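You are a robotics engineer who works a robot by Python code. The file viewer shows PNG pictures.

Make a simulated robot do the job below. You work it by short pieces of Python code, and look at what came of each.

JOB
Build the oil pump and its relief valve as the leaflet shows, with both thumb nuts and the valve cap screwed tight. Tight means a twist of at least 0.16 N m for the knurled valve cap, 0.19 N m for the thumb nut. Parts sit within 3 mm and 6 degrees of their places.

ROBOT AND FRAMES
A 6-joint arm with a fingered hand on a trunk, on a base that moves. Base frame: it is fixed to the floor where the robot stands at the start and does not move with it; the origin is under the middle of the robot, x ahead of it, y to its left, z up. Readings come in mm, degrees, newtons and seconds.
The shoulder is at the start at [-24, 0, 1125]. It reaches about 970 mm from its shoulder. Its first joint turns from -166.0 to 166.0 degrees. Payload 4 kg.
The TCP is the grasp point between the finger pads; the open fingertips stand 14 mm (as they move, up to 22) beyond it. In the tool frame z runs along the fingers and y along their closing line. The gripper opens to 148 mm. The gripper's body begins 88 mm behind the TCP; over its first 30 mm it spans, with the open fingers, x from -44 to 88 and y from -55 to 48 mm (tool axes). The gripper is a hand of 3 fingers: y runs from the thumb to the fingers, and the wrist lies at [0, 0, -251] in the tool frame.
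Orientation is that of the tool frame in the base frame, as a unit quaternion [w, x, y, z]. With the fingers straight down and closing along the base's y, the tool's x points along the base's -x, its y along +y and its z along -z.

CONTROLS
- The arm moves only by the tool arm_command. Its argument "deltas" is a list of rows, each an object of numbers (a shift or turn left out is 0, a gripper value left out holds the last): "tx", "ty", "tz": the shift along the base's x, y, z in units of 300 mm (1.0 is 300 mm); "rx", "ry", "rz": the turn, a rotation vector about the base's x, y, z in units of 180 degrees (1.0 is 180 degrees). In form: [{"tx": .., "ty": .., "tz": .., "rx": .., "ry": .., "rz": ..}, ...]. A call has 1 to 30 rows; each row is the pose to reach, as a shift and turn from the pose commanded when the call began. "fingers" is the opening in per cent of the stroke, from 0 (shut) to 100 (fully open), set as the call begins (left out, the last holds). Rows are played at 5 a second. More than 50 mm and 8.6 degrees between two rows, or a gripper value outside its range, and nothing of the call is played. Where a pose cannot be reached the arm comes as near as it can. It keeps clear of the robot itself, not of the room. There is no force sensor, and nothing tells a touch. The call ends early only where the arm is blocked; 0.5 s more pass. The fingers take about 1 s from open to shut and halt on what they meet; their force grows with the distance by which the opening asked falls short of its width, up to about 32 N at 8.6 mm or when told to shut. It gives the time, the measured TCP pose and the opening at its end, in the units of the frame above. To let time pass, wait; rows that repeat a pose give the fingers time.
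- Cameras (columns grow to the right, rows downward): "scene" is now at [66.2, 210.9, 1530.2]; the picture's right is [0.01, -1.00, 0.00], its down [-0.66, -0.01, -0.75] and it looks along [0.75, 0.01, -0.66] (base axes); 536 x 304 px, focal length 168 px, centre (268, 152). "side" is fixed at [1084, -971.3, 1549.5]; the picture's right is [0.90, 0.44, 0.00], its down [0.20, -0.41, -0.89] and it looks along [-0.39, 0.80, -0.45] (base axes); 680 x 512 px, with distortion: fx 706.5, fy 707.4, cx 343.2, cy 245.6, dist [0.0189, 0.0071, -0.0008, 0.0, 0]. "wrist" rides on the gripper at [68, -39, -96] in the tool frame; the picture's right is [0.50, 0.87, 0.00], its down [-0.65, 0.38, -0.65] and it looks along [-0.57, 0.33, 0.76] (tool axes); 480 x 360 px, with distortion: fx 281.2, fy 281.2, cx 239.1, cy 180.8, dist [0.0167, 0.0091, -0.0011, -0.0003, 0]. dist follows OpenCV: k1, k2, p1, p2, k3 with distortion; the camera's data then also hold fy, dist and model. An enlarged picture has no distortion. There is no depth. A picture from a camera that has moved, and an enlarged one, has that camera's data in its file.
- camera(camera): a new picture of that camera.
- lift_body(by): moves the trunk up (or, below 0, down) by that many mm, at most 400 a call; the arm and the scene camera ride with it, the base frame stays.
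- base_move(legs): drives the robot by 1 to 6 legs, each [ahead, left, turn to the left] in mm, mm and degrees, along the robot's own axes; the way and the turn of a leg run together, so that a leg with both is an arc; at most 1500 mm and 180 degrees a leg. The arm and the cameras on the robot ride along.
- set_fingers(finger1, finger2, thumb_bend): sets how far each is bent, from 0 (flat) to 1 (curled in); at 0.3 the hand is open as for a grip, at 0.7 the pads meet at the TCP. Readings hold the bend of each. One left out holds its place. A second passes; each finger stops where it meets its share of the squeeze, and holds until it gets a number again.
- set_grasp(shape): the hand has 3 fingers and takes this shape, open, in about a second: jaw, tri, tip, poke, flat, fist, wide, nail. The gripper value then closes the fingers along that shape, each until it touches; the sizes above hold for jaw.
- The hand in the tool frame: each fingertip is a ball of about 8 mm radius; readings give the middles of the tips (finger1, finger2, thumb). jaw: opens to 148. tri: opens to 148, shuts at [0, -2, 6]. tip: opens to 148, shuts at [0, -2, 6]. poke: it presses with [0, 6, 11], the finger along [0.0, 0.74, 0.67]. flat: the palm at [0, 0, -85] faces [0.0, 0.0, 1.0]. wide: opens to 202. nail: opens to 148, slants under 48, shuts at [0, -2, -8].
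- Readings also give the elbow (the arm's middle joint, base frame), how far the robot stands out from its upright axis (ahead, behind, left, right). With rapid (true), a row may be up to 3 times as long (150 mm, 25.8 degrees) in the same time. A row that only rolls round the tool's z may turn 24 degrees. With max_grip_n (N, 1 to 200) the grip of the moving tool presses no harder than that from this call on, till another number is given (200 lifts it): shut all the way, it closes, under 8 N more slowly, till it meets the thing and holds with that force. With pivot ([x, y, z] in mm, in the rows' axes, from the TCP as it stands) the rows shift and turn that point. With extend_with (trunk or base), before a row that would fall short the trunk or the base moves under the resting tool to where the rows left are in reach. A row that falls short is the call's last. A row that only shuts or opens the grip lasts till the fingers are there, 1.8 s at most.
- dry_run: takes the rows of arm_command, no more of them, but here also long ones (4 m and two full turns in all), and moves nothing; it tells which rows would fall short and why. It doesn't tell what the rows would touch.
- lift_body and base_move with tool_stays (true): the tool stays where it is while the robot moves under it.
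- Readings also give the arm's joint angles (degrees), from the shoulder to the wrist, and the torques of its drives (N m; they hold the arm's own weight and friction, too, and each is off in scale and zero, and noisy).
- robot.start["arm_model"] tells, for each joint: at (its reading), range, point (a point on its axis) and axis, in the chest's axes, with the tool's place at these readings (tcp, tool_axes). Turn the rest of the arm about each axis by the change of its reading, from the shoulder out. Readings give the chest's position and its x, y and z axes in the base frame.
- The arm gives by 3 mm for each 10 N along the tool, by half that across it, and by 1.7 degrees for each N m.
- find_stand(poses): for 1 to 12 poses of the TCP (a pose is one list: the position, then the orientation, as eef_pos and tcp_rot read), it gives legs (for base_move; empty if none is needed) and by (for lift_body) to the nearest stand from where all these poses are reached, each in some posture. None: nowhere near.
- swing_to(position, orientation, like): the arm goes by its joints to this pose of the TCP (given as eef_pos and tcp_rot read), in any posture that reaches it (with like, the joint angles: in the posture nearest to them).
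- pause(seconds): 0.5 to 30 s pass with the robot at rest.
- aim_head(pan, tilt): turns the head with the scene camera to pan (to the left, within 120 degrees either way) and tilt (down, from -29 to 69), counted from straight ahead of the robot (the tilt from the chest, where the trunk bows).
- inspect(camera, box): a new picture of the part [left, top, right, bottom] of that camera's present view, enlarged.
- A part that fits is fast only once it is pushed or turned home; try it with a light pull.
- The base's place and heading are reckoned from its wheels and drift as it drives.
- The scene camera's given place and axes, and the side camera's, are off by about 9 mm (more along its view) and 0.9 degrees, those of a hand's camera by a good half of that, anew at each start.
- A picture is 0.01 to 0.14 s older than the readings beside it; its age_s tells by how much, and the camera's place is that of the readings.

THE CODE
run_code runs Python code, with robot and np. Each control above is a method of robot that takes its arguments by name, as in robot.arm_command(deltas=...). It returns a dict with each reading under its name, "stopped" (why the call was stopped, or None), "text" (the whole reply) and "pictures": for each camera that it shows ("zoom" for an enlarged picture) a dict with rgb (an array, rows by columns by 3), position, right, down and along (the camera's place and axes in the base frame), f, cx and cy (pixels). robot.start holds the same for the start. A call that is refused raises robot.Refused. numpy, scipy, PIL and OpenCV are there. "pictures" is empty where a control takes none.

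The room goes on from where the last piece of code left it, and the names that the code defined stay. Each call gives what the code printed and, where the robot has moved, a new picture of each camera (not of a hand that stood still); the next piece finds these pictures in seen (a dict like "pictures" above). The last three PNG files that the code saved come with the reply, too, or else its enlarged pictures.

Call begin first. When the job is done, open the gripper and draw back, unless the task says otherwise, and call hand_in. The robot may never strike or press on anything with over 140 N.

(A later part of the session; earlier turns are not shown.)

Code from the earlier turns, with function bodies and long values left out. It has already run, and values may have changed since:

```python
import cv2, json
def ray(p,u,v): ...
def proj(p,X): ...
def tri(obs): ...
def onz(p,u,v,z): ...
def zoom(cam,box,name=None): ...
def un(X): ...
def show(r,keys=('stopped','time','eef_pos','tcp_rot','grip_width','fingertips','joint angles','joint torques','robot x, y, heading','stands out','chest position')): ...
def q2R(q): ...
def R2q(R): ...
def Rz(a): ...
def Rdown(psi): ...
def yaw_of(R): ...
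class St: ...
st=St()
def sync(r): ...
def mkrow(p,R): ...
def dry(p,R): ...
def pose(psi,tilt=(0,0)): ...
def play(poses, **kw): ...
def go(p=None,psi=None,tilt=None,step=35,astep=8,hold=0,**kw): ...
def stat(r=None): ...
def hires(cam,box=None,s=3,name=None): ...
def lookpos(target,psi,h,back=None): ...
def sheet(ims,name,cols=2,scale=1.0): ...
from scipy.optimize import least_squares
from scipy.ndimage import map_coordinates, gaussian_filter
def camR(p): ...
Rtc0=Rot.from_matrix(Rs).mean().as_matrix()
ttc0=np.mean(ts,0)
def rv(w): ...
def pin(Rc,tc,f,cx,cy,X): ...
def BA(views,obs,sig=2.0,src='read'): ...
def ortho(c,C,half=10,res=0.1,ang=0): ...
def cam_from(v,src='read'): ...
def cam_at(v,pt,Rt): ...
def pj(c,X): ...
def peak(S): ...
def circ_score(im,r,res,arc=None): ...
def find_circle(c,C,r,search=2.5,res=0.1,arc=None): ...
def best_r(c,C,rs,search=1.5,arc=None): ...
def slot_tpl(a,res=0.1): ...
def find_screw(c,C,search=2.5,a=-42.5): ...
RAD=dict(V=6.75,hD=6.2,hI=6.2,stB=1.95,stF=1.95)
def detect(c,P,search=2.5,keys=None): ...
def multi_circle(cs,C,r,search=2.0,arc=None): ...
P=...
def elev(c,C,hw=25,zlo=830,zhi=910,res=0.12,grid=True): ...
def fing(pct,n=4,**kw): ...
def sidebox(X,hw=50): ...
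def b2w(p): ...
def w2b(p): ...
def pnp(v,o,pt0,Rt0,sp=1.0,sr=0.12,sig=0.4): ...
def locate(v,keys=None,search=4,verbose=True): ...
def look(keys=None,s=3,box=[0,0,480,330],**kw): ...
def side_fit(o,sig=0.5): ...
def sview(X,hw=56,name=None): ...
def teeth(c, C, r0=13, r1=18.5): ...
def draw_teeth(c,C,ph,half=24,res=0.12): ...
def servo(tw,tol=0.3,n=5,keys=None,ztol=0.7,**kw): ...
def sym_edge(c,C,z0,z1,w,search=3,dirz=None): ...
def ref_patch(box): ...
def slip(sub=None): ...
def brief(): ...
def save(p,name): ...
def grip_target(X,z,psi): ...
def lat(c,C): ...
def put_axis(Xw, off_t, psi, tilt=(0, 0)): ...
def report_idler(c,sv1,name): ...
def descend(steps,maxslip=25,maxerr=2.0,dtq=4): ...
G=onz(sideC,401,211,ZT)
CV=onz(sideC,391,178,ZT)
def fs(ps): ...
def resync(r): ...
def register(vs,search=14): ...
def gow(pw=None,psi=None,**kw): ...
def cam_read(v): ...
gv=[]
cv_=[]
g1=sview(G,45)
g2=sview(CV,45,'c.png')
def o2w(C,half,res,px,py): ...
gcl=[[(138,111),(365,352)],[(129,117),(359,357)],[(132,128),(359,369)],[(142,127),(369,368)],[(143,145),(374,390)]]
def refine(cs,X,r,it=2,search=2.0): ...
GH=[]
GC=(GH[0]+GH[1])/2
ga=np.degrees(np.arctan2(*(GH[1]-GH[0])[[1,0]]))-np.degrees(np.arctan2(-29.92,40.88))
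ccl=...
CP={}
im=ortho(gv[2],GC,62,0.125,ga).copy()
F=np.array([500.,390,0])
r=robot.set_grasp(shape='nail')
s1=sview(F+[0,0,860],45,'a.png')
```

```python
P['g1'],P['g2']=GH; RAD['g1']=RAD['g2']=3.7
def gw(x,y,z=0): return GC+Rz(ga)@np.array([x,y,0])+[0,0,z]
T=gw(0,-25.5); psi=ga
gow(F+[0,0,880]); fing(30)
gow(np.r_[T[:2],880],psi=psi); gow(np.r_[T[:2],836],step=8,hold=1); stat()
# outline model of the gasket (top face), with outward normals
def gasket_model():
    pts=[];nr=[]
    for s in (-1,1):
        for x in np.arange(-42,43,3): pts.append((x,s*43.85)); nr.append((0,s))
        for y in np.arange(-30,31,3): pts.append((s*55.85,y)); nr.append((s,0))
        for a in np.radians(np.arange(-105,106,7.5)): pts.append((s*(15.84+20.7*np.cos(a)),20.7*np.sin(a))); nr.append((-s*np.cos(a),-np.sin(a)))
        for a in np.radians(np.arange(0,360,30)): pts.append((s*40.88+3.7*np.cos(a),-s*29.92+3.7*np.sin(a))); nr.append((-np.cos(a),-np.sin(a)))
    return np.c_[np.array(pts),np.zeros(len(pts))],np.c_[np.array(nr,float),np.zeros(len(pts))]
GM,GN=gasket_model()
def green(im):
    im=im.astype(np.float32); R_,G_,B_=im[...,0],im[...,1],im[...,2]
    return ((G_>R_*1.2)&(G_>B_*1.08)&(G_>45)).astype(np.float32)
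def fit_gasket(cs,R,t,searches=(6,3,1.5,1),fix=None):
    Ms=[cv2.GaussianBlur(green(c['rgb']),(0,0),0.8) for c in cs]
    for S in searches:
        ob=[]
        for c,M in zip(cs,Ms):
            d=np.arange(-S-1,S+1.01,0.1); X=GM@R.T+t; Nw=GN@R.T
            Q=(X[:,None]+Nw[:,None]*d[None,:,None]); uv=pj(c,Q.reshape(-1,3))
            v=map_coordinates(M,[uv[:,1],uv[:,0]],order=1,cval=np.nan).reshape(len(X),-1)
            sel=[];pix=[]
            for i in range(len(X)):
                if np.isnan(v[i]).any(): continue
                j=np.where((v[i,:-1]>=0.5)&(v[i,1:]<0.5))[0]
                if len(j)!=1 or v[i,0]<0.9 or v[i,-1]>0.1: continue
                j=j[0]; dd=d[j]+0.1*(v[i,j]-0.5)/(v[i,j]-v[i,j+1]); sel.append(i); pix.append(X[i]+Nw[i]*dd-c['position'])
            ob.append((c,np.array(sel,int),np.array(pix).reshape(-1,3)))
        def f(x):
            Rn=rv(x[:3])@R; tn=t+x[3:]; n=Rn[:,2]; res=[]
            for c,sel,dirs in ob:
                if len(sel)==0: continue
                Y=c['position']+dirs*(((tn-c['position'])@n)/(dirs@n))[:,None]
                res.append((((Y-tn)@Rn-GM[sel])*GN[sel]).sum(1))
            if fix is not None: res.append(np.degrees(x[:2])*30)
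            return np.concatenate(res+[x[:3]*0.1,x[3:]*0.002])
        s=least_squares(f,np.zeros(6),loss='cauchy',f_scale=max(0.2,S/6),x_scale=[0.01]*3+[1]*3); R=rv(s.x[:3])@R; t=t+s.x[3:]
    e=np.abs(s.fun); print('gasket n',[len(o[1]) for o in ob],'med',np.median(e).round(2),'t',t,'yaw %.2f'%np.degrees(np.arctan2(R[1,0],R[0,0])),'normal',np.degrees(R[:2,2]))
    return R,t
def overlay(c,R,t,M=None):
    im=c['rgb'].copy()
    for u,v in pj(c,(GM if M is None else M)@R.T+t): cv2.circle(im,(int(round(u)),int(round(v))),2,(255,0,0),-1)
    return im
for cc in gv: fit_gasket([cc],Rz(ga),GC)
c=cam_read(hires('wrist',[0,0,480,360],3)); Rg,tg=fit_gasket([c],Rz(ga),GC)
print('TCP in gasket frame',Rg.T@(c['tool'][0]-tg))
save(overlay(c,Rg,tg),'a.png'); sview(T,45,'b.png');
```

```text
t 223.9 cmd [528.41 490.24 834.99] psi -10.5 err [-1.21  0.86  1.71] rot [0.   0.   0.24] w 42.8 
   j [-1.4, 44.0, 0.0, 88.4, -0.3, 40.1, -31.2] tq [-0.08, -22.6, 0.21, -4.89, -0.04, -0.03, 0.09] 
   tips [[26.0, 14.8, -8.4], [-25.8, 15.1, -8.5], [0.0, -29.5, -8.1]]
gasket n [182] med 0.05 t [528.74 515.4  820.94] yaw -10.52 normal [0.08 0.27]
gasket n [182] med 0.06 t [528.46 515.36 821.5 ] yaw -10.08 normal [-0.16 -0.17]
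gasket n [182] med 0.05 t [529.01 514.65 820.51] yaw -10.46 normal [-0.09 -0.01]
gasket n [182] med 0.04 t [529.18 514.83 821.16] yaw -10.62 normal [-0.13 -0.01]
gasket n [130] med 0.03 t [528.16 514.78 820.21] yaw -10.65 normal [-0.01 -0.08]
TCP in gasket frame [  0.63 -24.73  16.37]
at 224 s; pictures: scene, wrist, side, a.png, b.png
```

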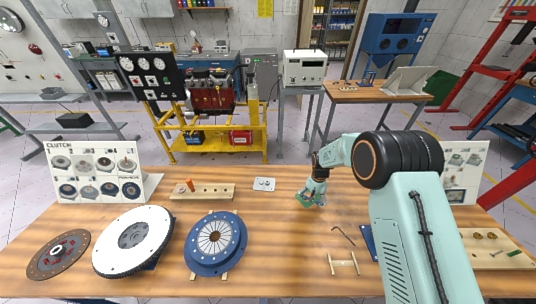

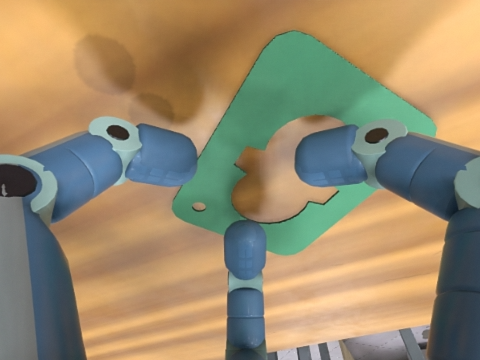

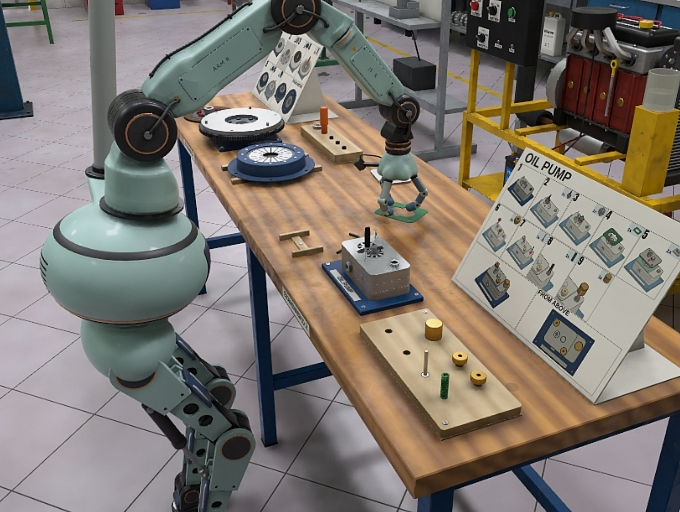

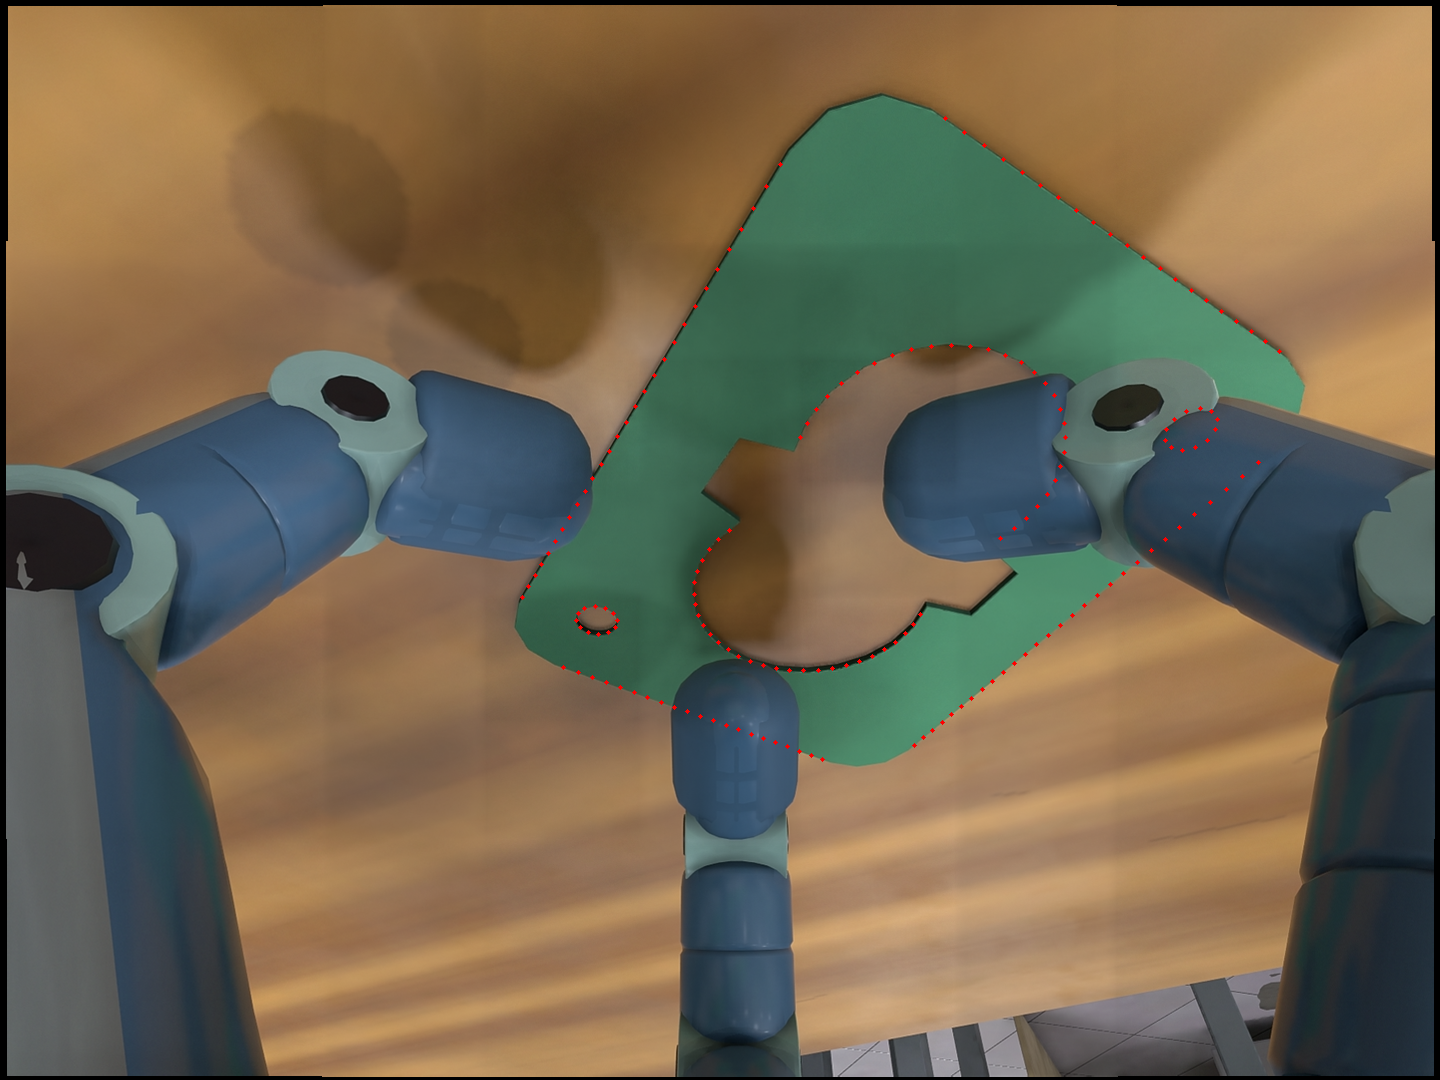

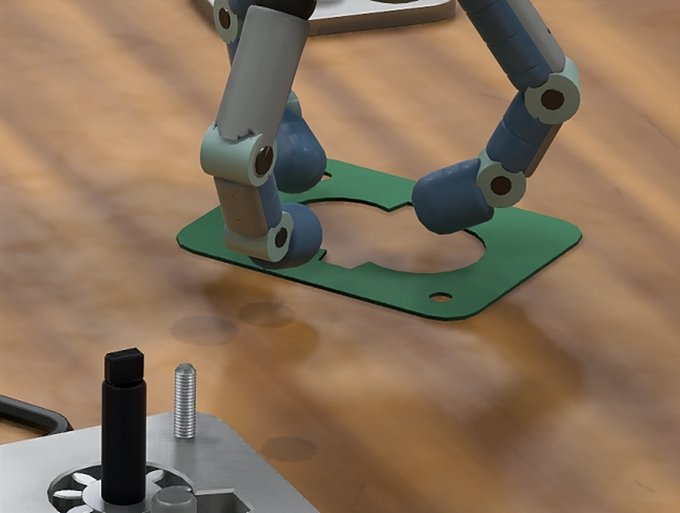

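```python
def gstate(box=[150,20,450,270]):
    global Rg,tg,c
    c=cam_read(hires('wrist',box,3)); Rg,tg=fit_gasket([c],Rg,tg,searches=(4,1.5,1))
    p=Rg.T@(c['tool'][0]-tg); print('   TCP in gasket',p); return p
go(st.p+Rz(ga)@np.array([-0.5,-0.8,-7]),step=3,hold=1); brief(); print(st.r['fingertips']); gstate()
t0=st.r['joint torques'][1]
for i in range(9):
    go(st.p+[0,0,-1.0],hold=1); brief(); print(st.r['fingertips']); p=gstate()
    if st.r['joint torques'][1]-t0>2.5: break
sview(T,40,'b.png'); save(c,'a.png')
```

```text
z cmd 828.0 err [-1.87 -0.35  1.31] tq [0.07, -22.65, -0.06, -5.01, 0.02, 0.03, 0.03] w 42.8 [[26.0, 14.8, -8.4], [-25.8, 15.1, -8.5], [0.0, -29.5, -8.1]]
gasket n [131] med 0.03 t [527.91 514.48 820.63] yaw -10.68 normal [ 0.04 -0.12]
   TCP in gasket [ -0.29 -25.45   8.59]
z cmd 827.0 err [ 0.53 -0.15  0.91] tq [0.16, -22.7, -0.05, -5.27, 0.06, 0.06, 0.0] w 42.8 [[26.0, 14.8, -8.4], [-25.8, 15.1, -8.5], [0.0, -29.5, -8.1]]
gasket n [130] med 0.03 t [528.25 514.04 820.03] yaw -10.61 normal [0.1  0.03]
   TCP in gasket [  0.68 -25.25   7.67]
z cmd 826.0 err [-0.87  0.75  1.31] tq [-0.17, -22.4, 0.16, -4.94, -0.02, -0.04, 0.08] w 42.8 [[26.0, 14.8, -8.4], [-25.8, 15.1, -8.5], [0.0, -29.5, -8.1]]
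gasket n [130] med 0.02 t [527.99 514.42 820.49] yaw -10.58 normal [-0.05 -0.05]
   TCP in gasket [  0.14 -25.47   6.61]
z cmd 825.0 err [-0.37  0.05  0.71] tq [0.04, -22.68, 0.23, -5.35, 0.03, -0.02, 0.02] w 42.8 [[26.0, 14.8, -8.4], [-25.8, 15.1, -8.5], [0.0, -29.5, -8.1]]
gasket n [127] med 0.03 t [528.56 514.03 820.19] yaw -10.61 normal [ 0.14 -0.02]
   TCP in gasket [ -0.35 -25.64   5.47]
z cmd 824.0 err [ 0.03 -0.05  0.61] tq [0.12, -22.39, 0.01, -5.15, 0.05, -0.02, 0.02] w 42.8 [[26.0, 14.8, -8.4], [-25.8, 15.1, -8.5], [0.0, -29.5, -8.1]]
gasket n [123] med 0.03 t [528.68 514.17 820.85] yaw -10.57 normal [0.08 0.03]
   TCP in gasket [ -0.27 -25.54   3.88]
z cmd 823.0 err [-0.57  0.65  1.11] tq [0.0, -22.74, 0.1, -5.12, 0.01, -0.04, 0.03] w 42.8 [[26.0, 14.8, -8.4], [-25.8, 15.1, -8.5], [0.0, -29.5, -8.1]]
gasket n [120] med 0.02 t [528.79 514.86 820.46] yaw -10.55 normal [ 0.13 -0.08]
   TCP in gasket [ -0.33 -25.65   3.29]
z cmd 822.0 err [-0.57  0.15  0.01] tq [0.0, -22.51, 0.04, -5.28, 0.01, -0.02, 0.03] w 42.8 [[26.0, 14.8, -8.4], [-25.8, 15.1, -8.5], [0.0, -29.5, -8.1]]
gasket n [121] med 0.03 t [529.   514.48 819.9 ] yaw -10.66 normal [0.02 0.04]
   TCP in gasket [ -0.28 -25.65   2.32]
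z cmd 821.0 err [-0.57  0.15  1.01] tq [-0.09, -22.61, 0.19, -4.99, 0.04, 0.06, 0.03] w 42.8 [[26.0, 14.8, -8.4], [-25.8, 15.1, -8.5], [0.0, -29.5, -8.1]]
gasket n [121] med 0.03 t [528.97 514.49 820.51] yaw -10.66 normal [0.04 0.05]
   TCP in gasket [ -0.26 -25.6    1.76]
z cmd 820.0 err [0.33 0.25 1.51] tq [0.13, -22.33, 0.09, -5.07, 0.01, -0.03, 0.02] w 42.8 [[26.0, 14.8, -8.4], [-25.8, 15.1, -8.5], [0.0, -29.5, -8.1]]
gasket n [119] med 0.03 t [528.8  514.19 821.21] yaw -10.55 normal [-0.02  0.07]
   TCP in gasket [ -0.24 -25.58   0.58]
z cmd 819.0 err [-1.27  0.65  1.51] tq [0.04, -22.84, 0.14, -4.89, 0.09, 0.02, 0.01] w 42.8 [[26.0, 14.8, -8.4], [-25.8, 15.1, -8.5], [0.0, -29.5, -8.1]]
gasket n [116] med 0.02 t [528.21 514.96 820.53] yaw -10.71 normal [-0.04 -0.16]
   TCP in gasket [ -0.27 -25.7   -0.2 ]
at 230 s; pictures: scene, wrist, side, b.png, a.png
```

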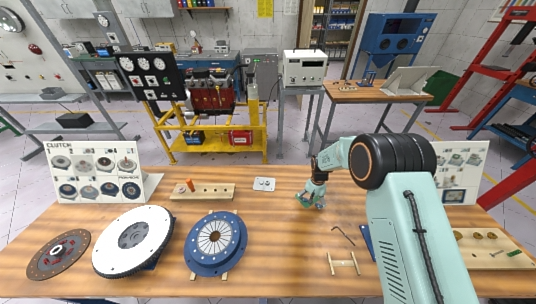

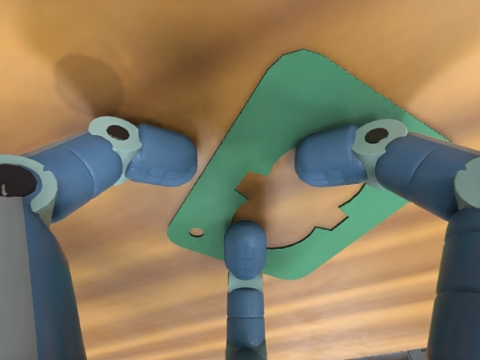

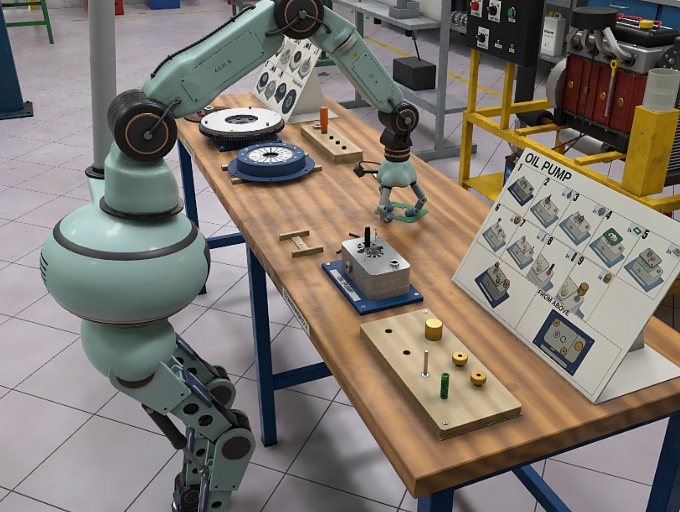

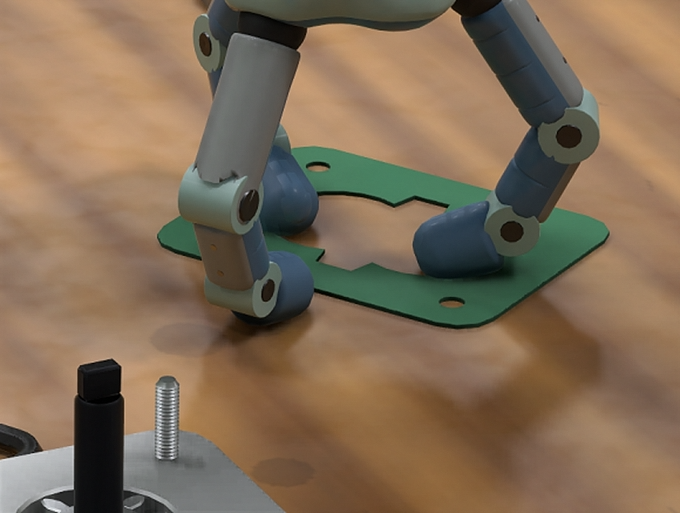

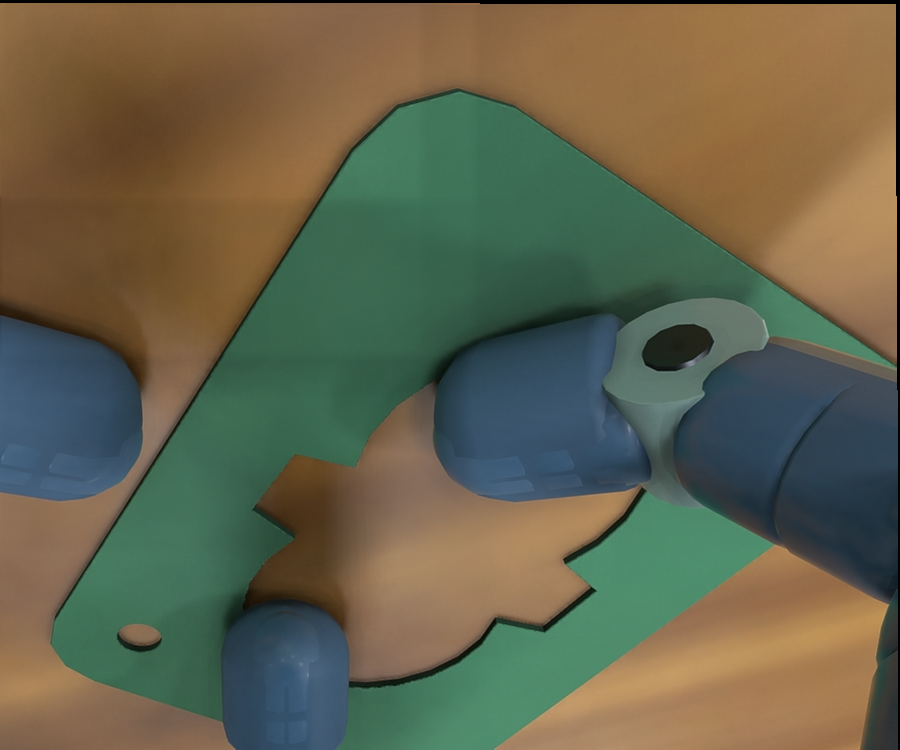

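```python
for i in range(5):
    go(st.p+[0,0,-0.8],hold=1); brief(); print(st.r['fingertips']); p=gstate()
    if st.r['joint torques'][1]-t0>2.0: break
sview(T,40,'b.png');
```

```text
z cmd 818.2 err [-0.77  1.05  2.01] tq [-0.06, -21.47, 0.03, -5.26, -0.02, -0.05, 0.05] w 43.1 [[26.0, 14.8, -8.4], [-25.8, 15.1, -8.5], [0.0, -29.5, -8.1]]
gasket n [118] med 0.03 t [528.34 515.02 820.79] yaw -10.72 normal [-0.04 -0.14]
   TCP in gasket [  0.03 -25.26  -0.77]
z cmd 817.4 err [-0.77  1.05  2.81] tq [0.05, -21.63, 0.13, -4.44, 0.05, 0.0, 0.02] w 43.0 [[26.0, 14.8, -8.4], [-25.8, 15.1, -8.5], [0.0, -29.5, -8.1]]
gasket n [118] med 0.03 t [528.16 514.89 820.93] yaw -10.71 normal [-0.04 -0.15]
   TCP in gasket [  0.14 -25.1   -0.88]
z cmd 816.6 err [0.73 0.35 2.71] tq [0.27, -20.3, 0.12, -3.82, 0.04, -0.05, 0.0] w 46.2 [[26.0, 14.8, -8.4], [-25.8, 15.1, -8.5], [-0.6, -30.6, -7.9]]
gasket n [119] med 0.03 t [528.86 514.43 820.43] yaw -10.71 normal [-0.04 -0.16]
   TCP in gasket [  0.23 -24.87  -0.83]
at 232 s; pictures: scene, wrist, side, b.png
```

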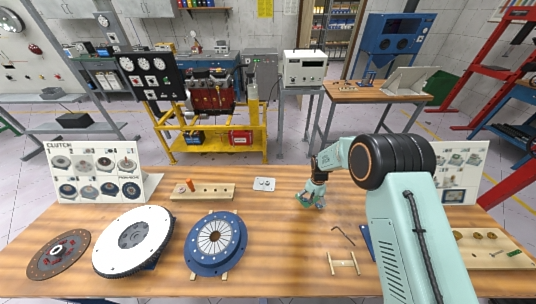

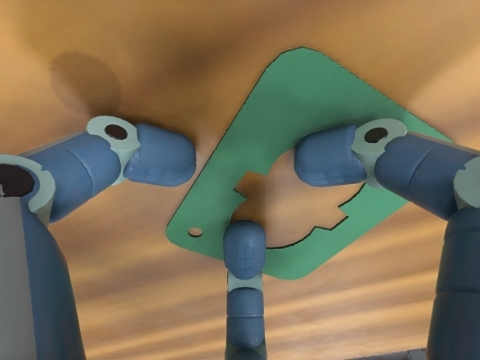

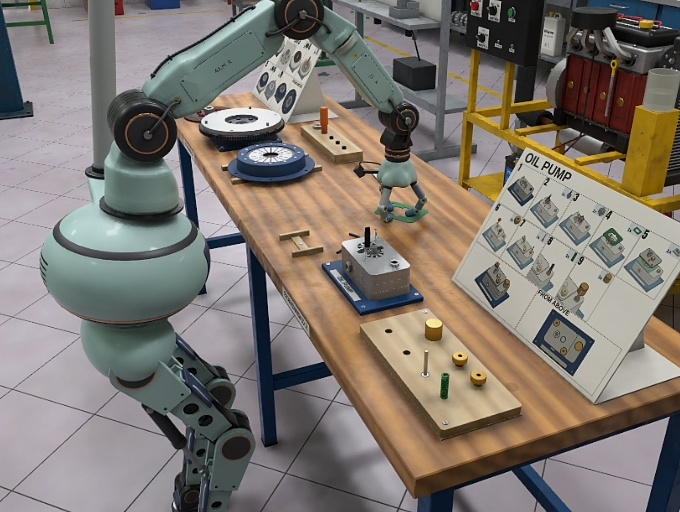

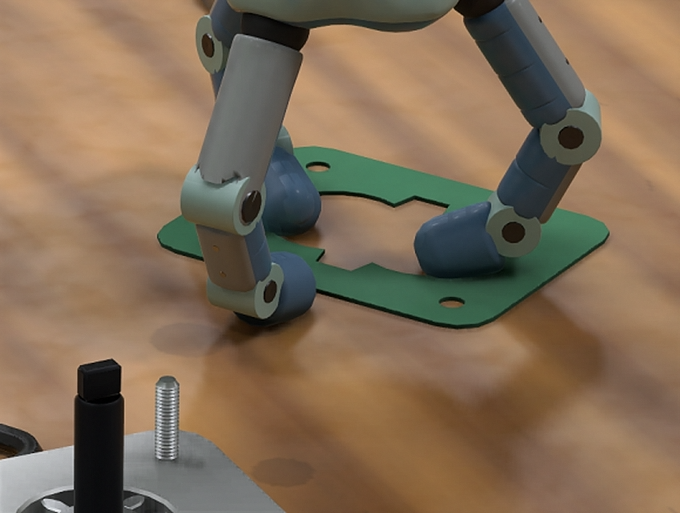

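```python
go(st.p+[0,0,0.7],hold=1)
r=fing(0,n=10,max_grip_n=5); stat(); print(r['bend'])
c=cam_read(hires('wrist',[0,0,480,360],3)); Rg,tg=fit_gasket([c],Rg,tg,searches=(8,4,1.5,1)); print(Rg.T@(c['tool'][0]-tg))
save(overlay(c,Rg,tg),'a.png'); sview(T,40,'b.png');
```

```text
t 235.3 cmd [527.77 489.55 817.29] psi -10.5 err [-0.47  1.55  1.11] rot [-0.01 -0.11  0.24] w 13.4 
   j [-1.4, 45.9, 0.0, 88.2, -0.3, 38.3, -31.2] tq [-0.17, -21.79, 0.22, -5.1, 0.05, 0.0, 0.05] 
   tips [[8.9, 4.3, -8.8], [-9.5, 4.8, -10.3], [-0.5, -15.0, -8.5]]
[0.74, 0.74, 0.59]
gasket n [108] med 0.02 t [527.85 522.75 820.71] yaw -9.96 normal [ 0.04 -0.09]
[  1.39 -33.15  -1.66]
at 235 s; pictures: scene, wrist, side, a.png, b.png
```

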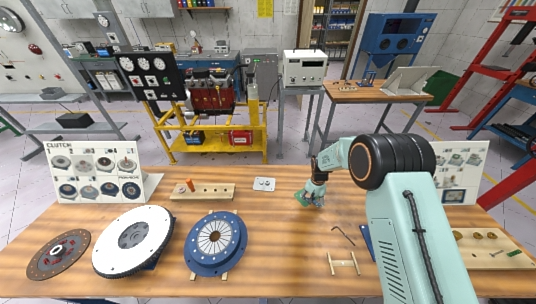

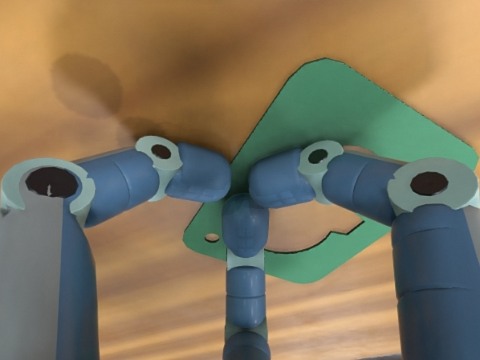

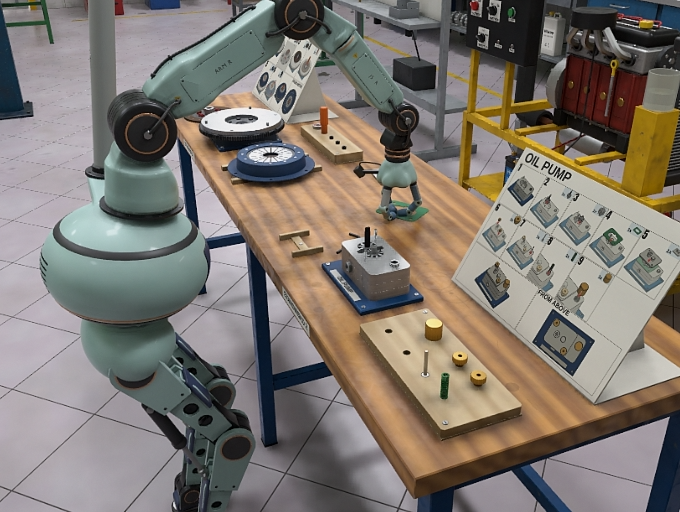

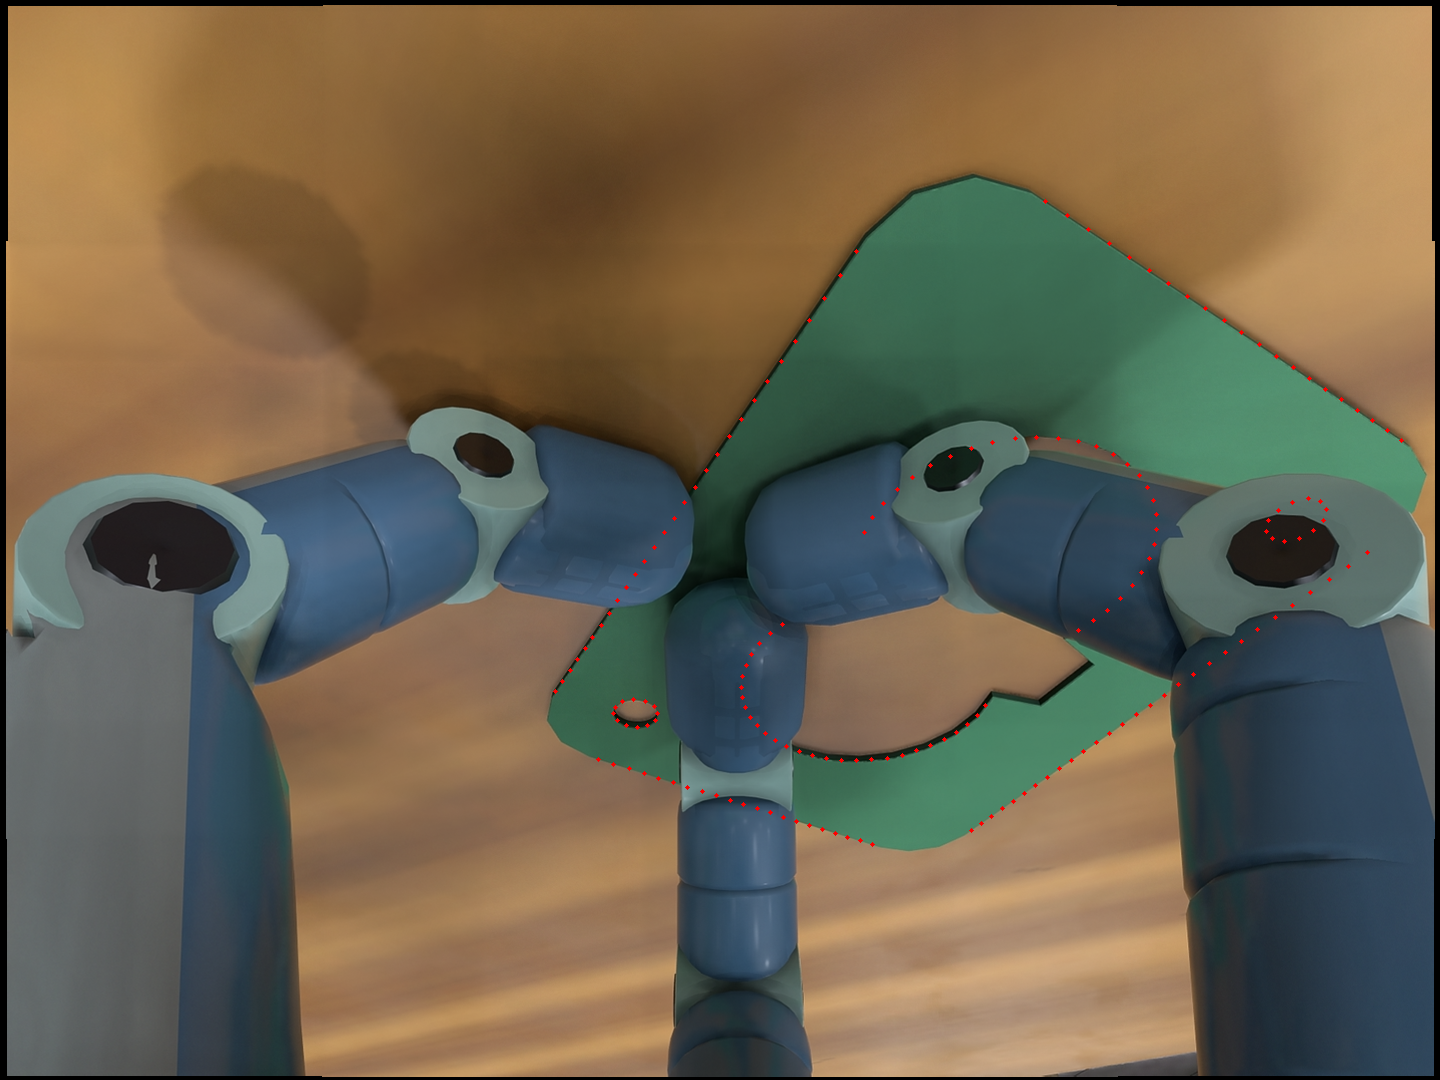

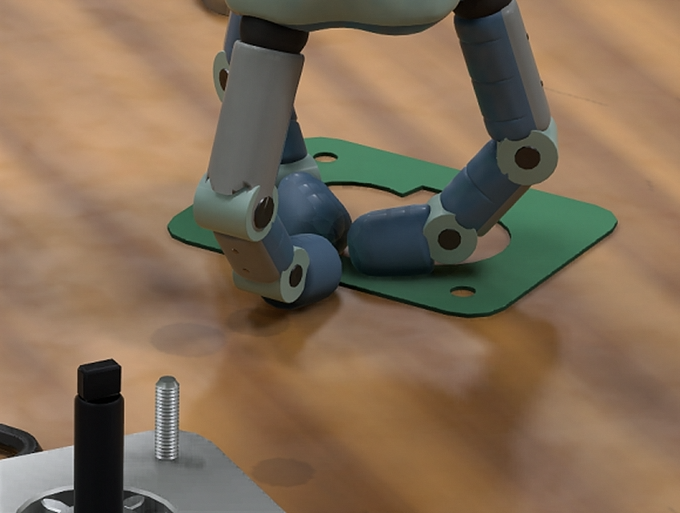

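```python
go(st.p+[0,0,8],step=8,hold=1); stat()
c=cam_read(hires('wrist',[0,0,480,360],3)); Rg,tg=fit_gasket([c],Rg,tg,searches=(8,4,1.5,1)); print(Rg.T@(c['tool'][0]-tg))
save(overlay(c,Rg,tg),'a.png'); sview(T,40,'b.png');
```

```text
t 236.2 cmd [527.77 489.55 825.29] psi -10.5 err [-0.07  1.85 -0.49] rot [-0.01 -0.11  0.24] w 0.1 
   j [-1.4, 45.2, 0.0, 88.3, -0.3, 38.9, -31.2] tq [-0.01, -22.53, 0.16, -5.14, 0.05, 0.09, 0.02] 
   tips [[6.7, 3.4, -7.2], [-6.4, 3.7, -7.9], [0.6, -9.8, -8.2]]
gasket n [108] med 0.03 t [528.5  524.25 820.68] yaw -10.16 normal [-0.   -0.06]
[  1.38 -34.56   4.93]
at 236 s; pictures: scene, wrist, side, a.png, b.png
```

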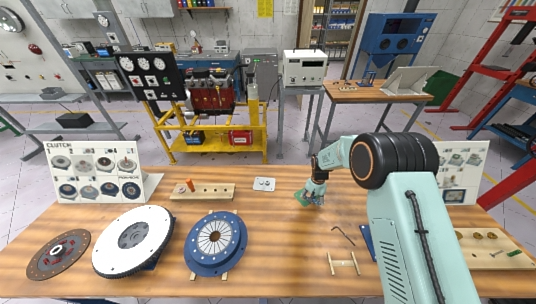

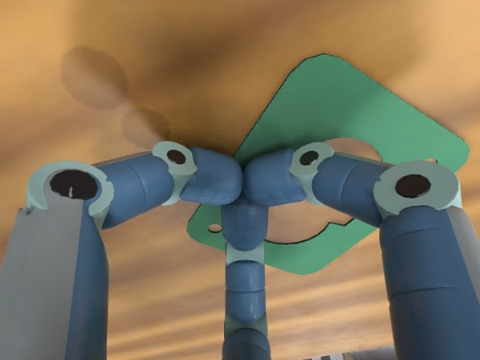

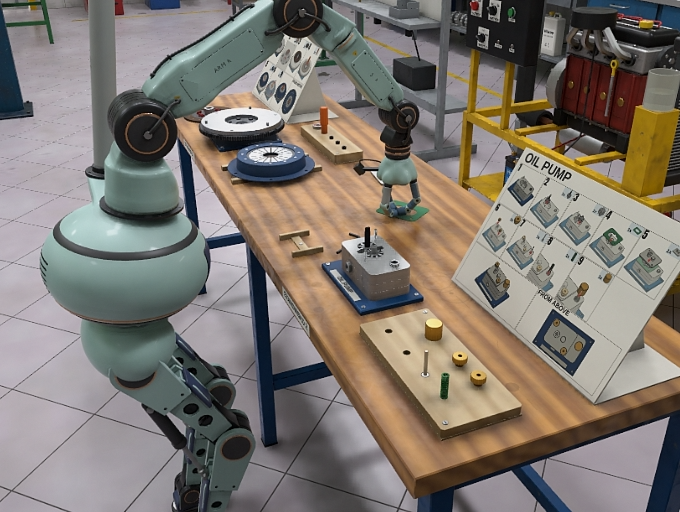

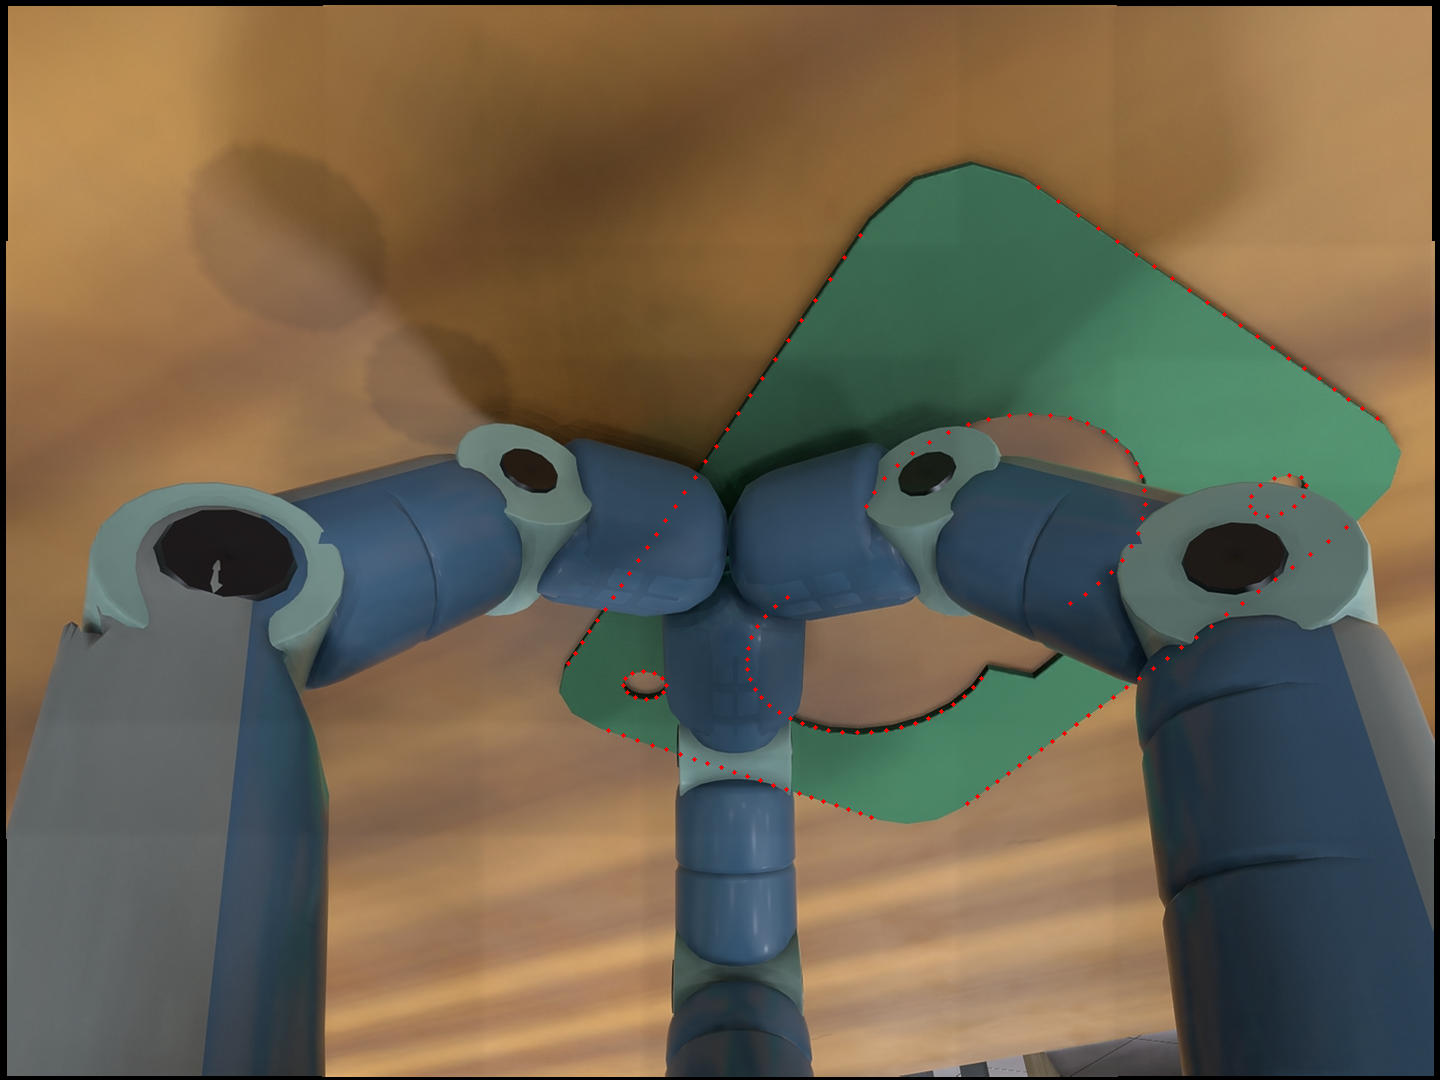

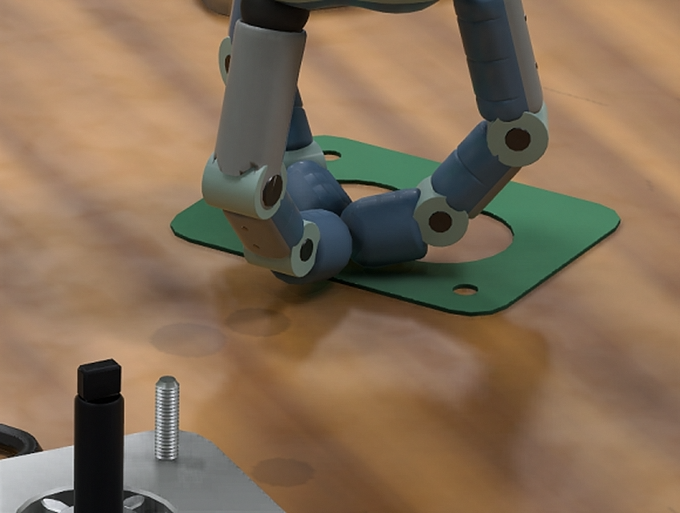

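```python
def set_g():
    global GC,ga
    GC=tg.copy(); ga=np.degrees(np.arctan2(Rg[1,0],Rg[0,0]))
set_g(); GC[2]=820.7
go(st.p+[0,0,25],step=10); fing(24)
T=gw(39.7,-28.5); psi=ga-140
gow(np.r_[T[:2],850],psi=psi); gow(np.r_[T[:2],830],step=8,hold=1); stat()
p=gstate([0,0,480,360])
def gmove(x,y,z,p): go(st.p+Rg@(np.array([x,y,z])-p),step=2,hold=1)
gmove(39.7,-28.5,3,p); p=gstate([0,0,480,360])
gmove(39.7,-28.5,0.5,p); brief(); p=gstate([0,0,480,360]); t0=st.r['joint torques'][1]
for i in range(5):
    go(st.p+[0,0,-0.8],hold=1); brief(); print(st.r['fingertips']); p=gstate([0,0,480,360])
    if st.r['joint torques'][1]-t0>1.6: break
save(overlay(c,Rg,tg),'a.png'); sview(T,40,'b.png');
```

```text
t 244.1 cmd [566.65 489.46 828.99] psi -150.1 err [-2.35  1.14 -0.19] rot [ 0.09 -0.33  0.05] w 34.7 
   j [1.3, 47.8, 0.0, 81.5, 0.0, 42.9, 105.8] tq [0.08, -24.15, 0.16, -5.3, 0.06, -0.09, 0.02] 
   tips [[21.8, 12.8, -7.5], [-22.8, 13.6, -7.9], [0.5, -25.8, -8.8]]
gasket n [122] med 0.03 t [527.16 523.39 820.5 ] yaw -10.29 normal [0.08 0.15]
   TCP in gasket [ 39.9  -27.36   9.14]
gasket n [117] med 0.03 t [528.21 523.87 821.24] yaw -10.34 normal [0.03 0.17]
   TCP in gasket [ 39.49 -29.34   3.13]
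z cmd 820.2 err [-0.69  1.36  1.58] tq [0.04, -23.73, 0.15, -5.09, 0.0, -0.11, 0.06] w 34.7 gasket n [117] med 0.04 t [527.94 524.57 820.7 ] yaw -10.31 normal [0.04 0.14]
   TCP in gasket [ 39.89 -28.63   0.81]
z cmd 819.4 err [-1.19  0.16  0.58] tq [0.21, -23.93, 0.15, -5.54, 0.07, -0.03, 0.05] w 34.9 [[21.8, 12.8, -7.5], [-22.8, 13.6, -7.9], [0.5, -25.8, -8.8]]
gasket n [118] med 0.04 t [528.82 523.38 820.54] yaw -10.33 normal [0.03 0.14]
   TCP in gasket [ 39.13 -28.69  -0.07]
z cmd 818.6 err [-1.09  0.26  1.38] tq [0.18, -23.66, 0.13, -5.24, 0.02, -0.03, 0.03] w 34.9 [[21.8, 12.8, -7.5], [-22.8, 13.6, -7.9], [0.5, -25.8, -8.8]]
gasket n [119] med 0.04 t [528.94 523.43 820.99] yaw -10.29 normal [0.   0.14]
   TCP in gasket [ 39.09 -28.66  -0.55]
z cmd 817.8 err [-0.99  0.76  1.08] tq [-0.27, -22.11, 0.23, -4.78, -0.03, -0.19, 0.05] w 35.1 [[21.8, 12.8, -7.5], [-21.7, 11.9, -7.5], [0.0, -25.1, -8.0]]
gasket n [116] med 0.03 t [528.83 524.43 820.09] yaw -10.36 normal [0.05 0.11]
   TCP in gasket [ 39.77 -29.13  -0.91]
at 247 s; pictures: scene, wrist, side, a.png, b.png
```

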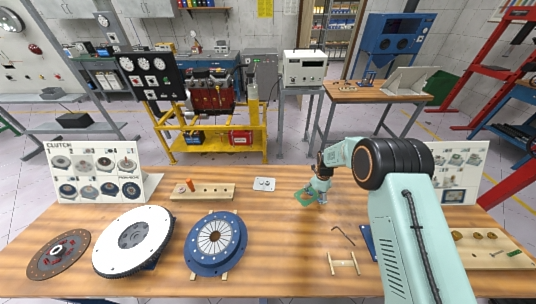

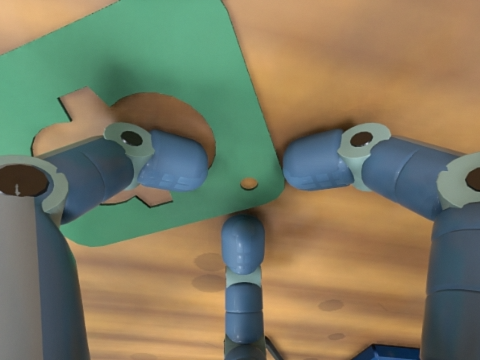

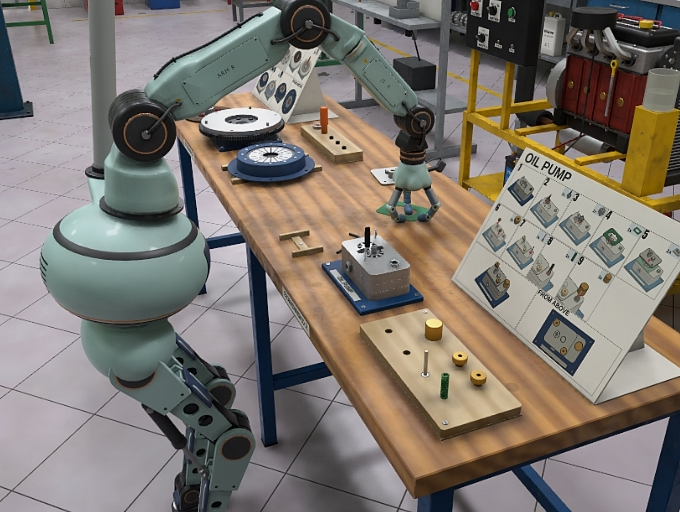

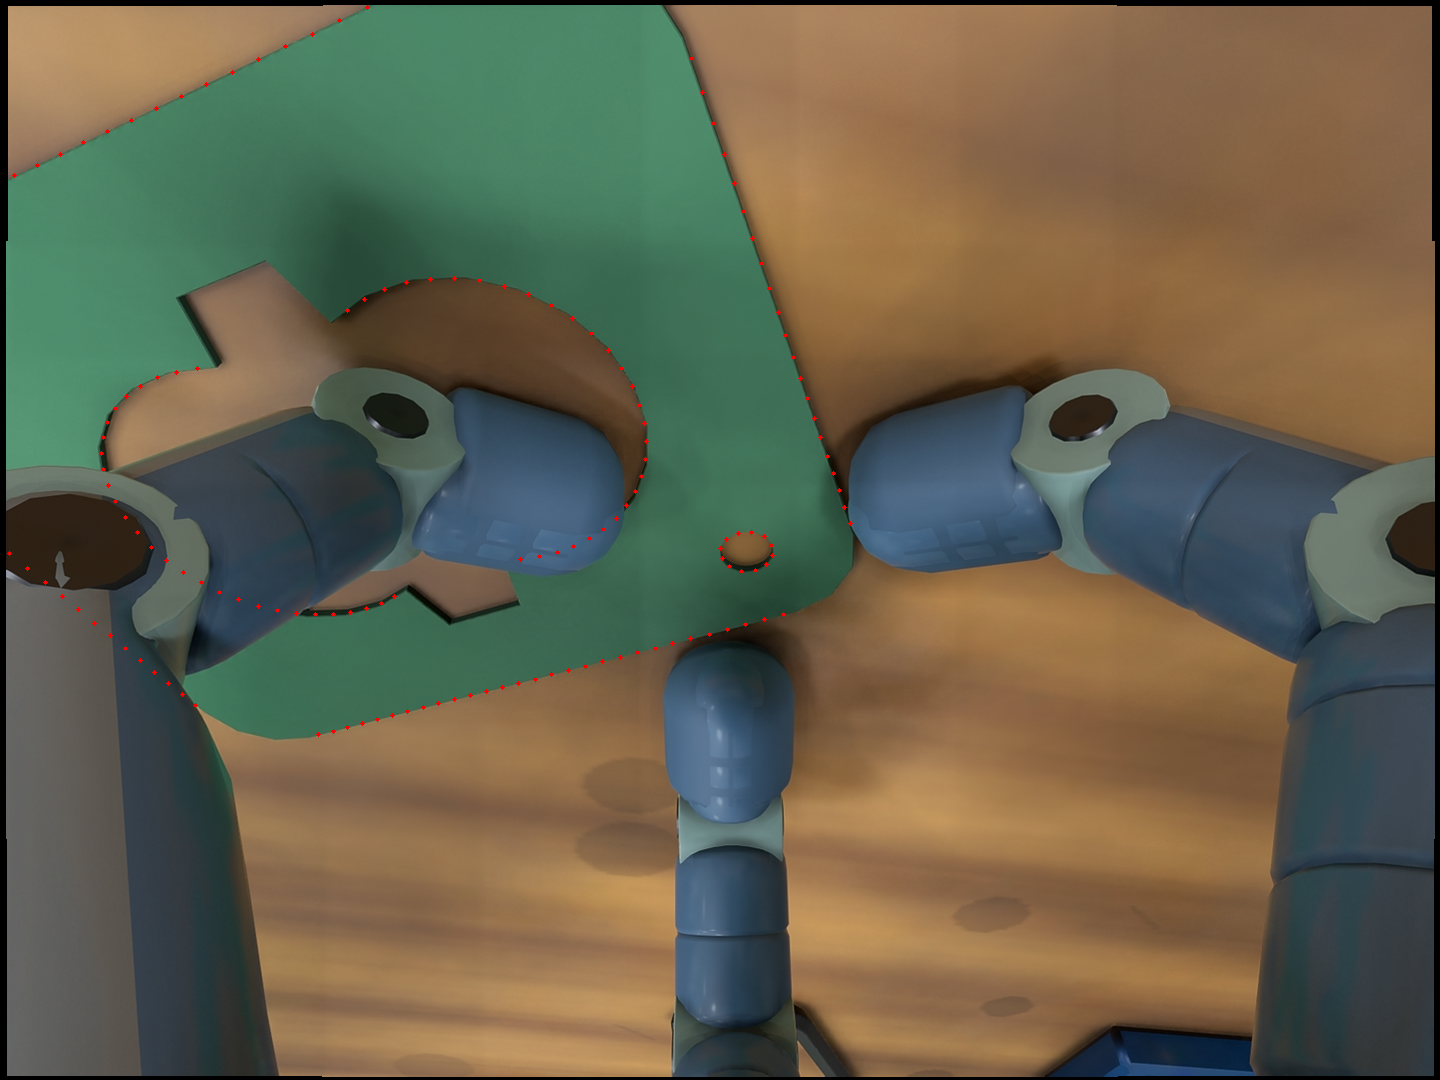

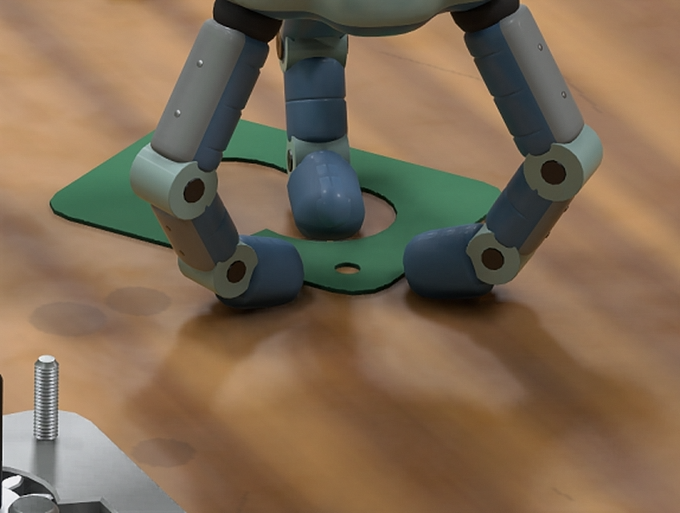

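```python
go(st.p+[0,0,-0.8],hold=1); brief()
r=fing(0,n=8,max_grip_n=5); stat(); print(r['bend'])
p=gstate([0,0,480,360])
save(overlay(c,Rg,tg),'a.png'); sview(T,40,'b.png');
```

```text
z cmd 817.0 err [-1.29  0.86  1.78] tq [0.19, -21.22, 0.11, -4.79, 0.01, 0.02, 0.02] w 35.3 t 249.7 cmd [566.59 489.14 817.02] psi -150.1 err [-1.39  0.56  1.68] rot [ 0.09 -0.33  0.05] w 29.5 
   j [1.4, 48.7, 0.0, 81.7, 0.0, 41.7, 105.6] tq [0.16, -21.83, 0.2, -4.56, 0.02, 0.0, 0.03] 
   tips [[18.7, 11.7, -8.1], [-18.7, 11.3, -9.2], [-0.2, -22.8, -9.3]]
[0.68, 0.67, 0.55]
gasket n [107] med 0.04 t [528.13 524.77 820.19] yaw -10.92 normal [0.09 0.08]
   TCP in gasket [ 40.45 -29.17  -1.2 ]
at 250 s; pictures: scene, wrist, side, a.png, b.png
```

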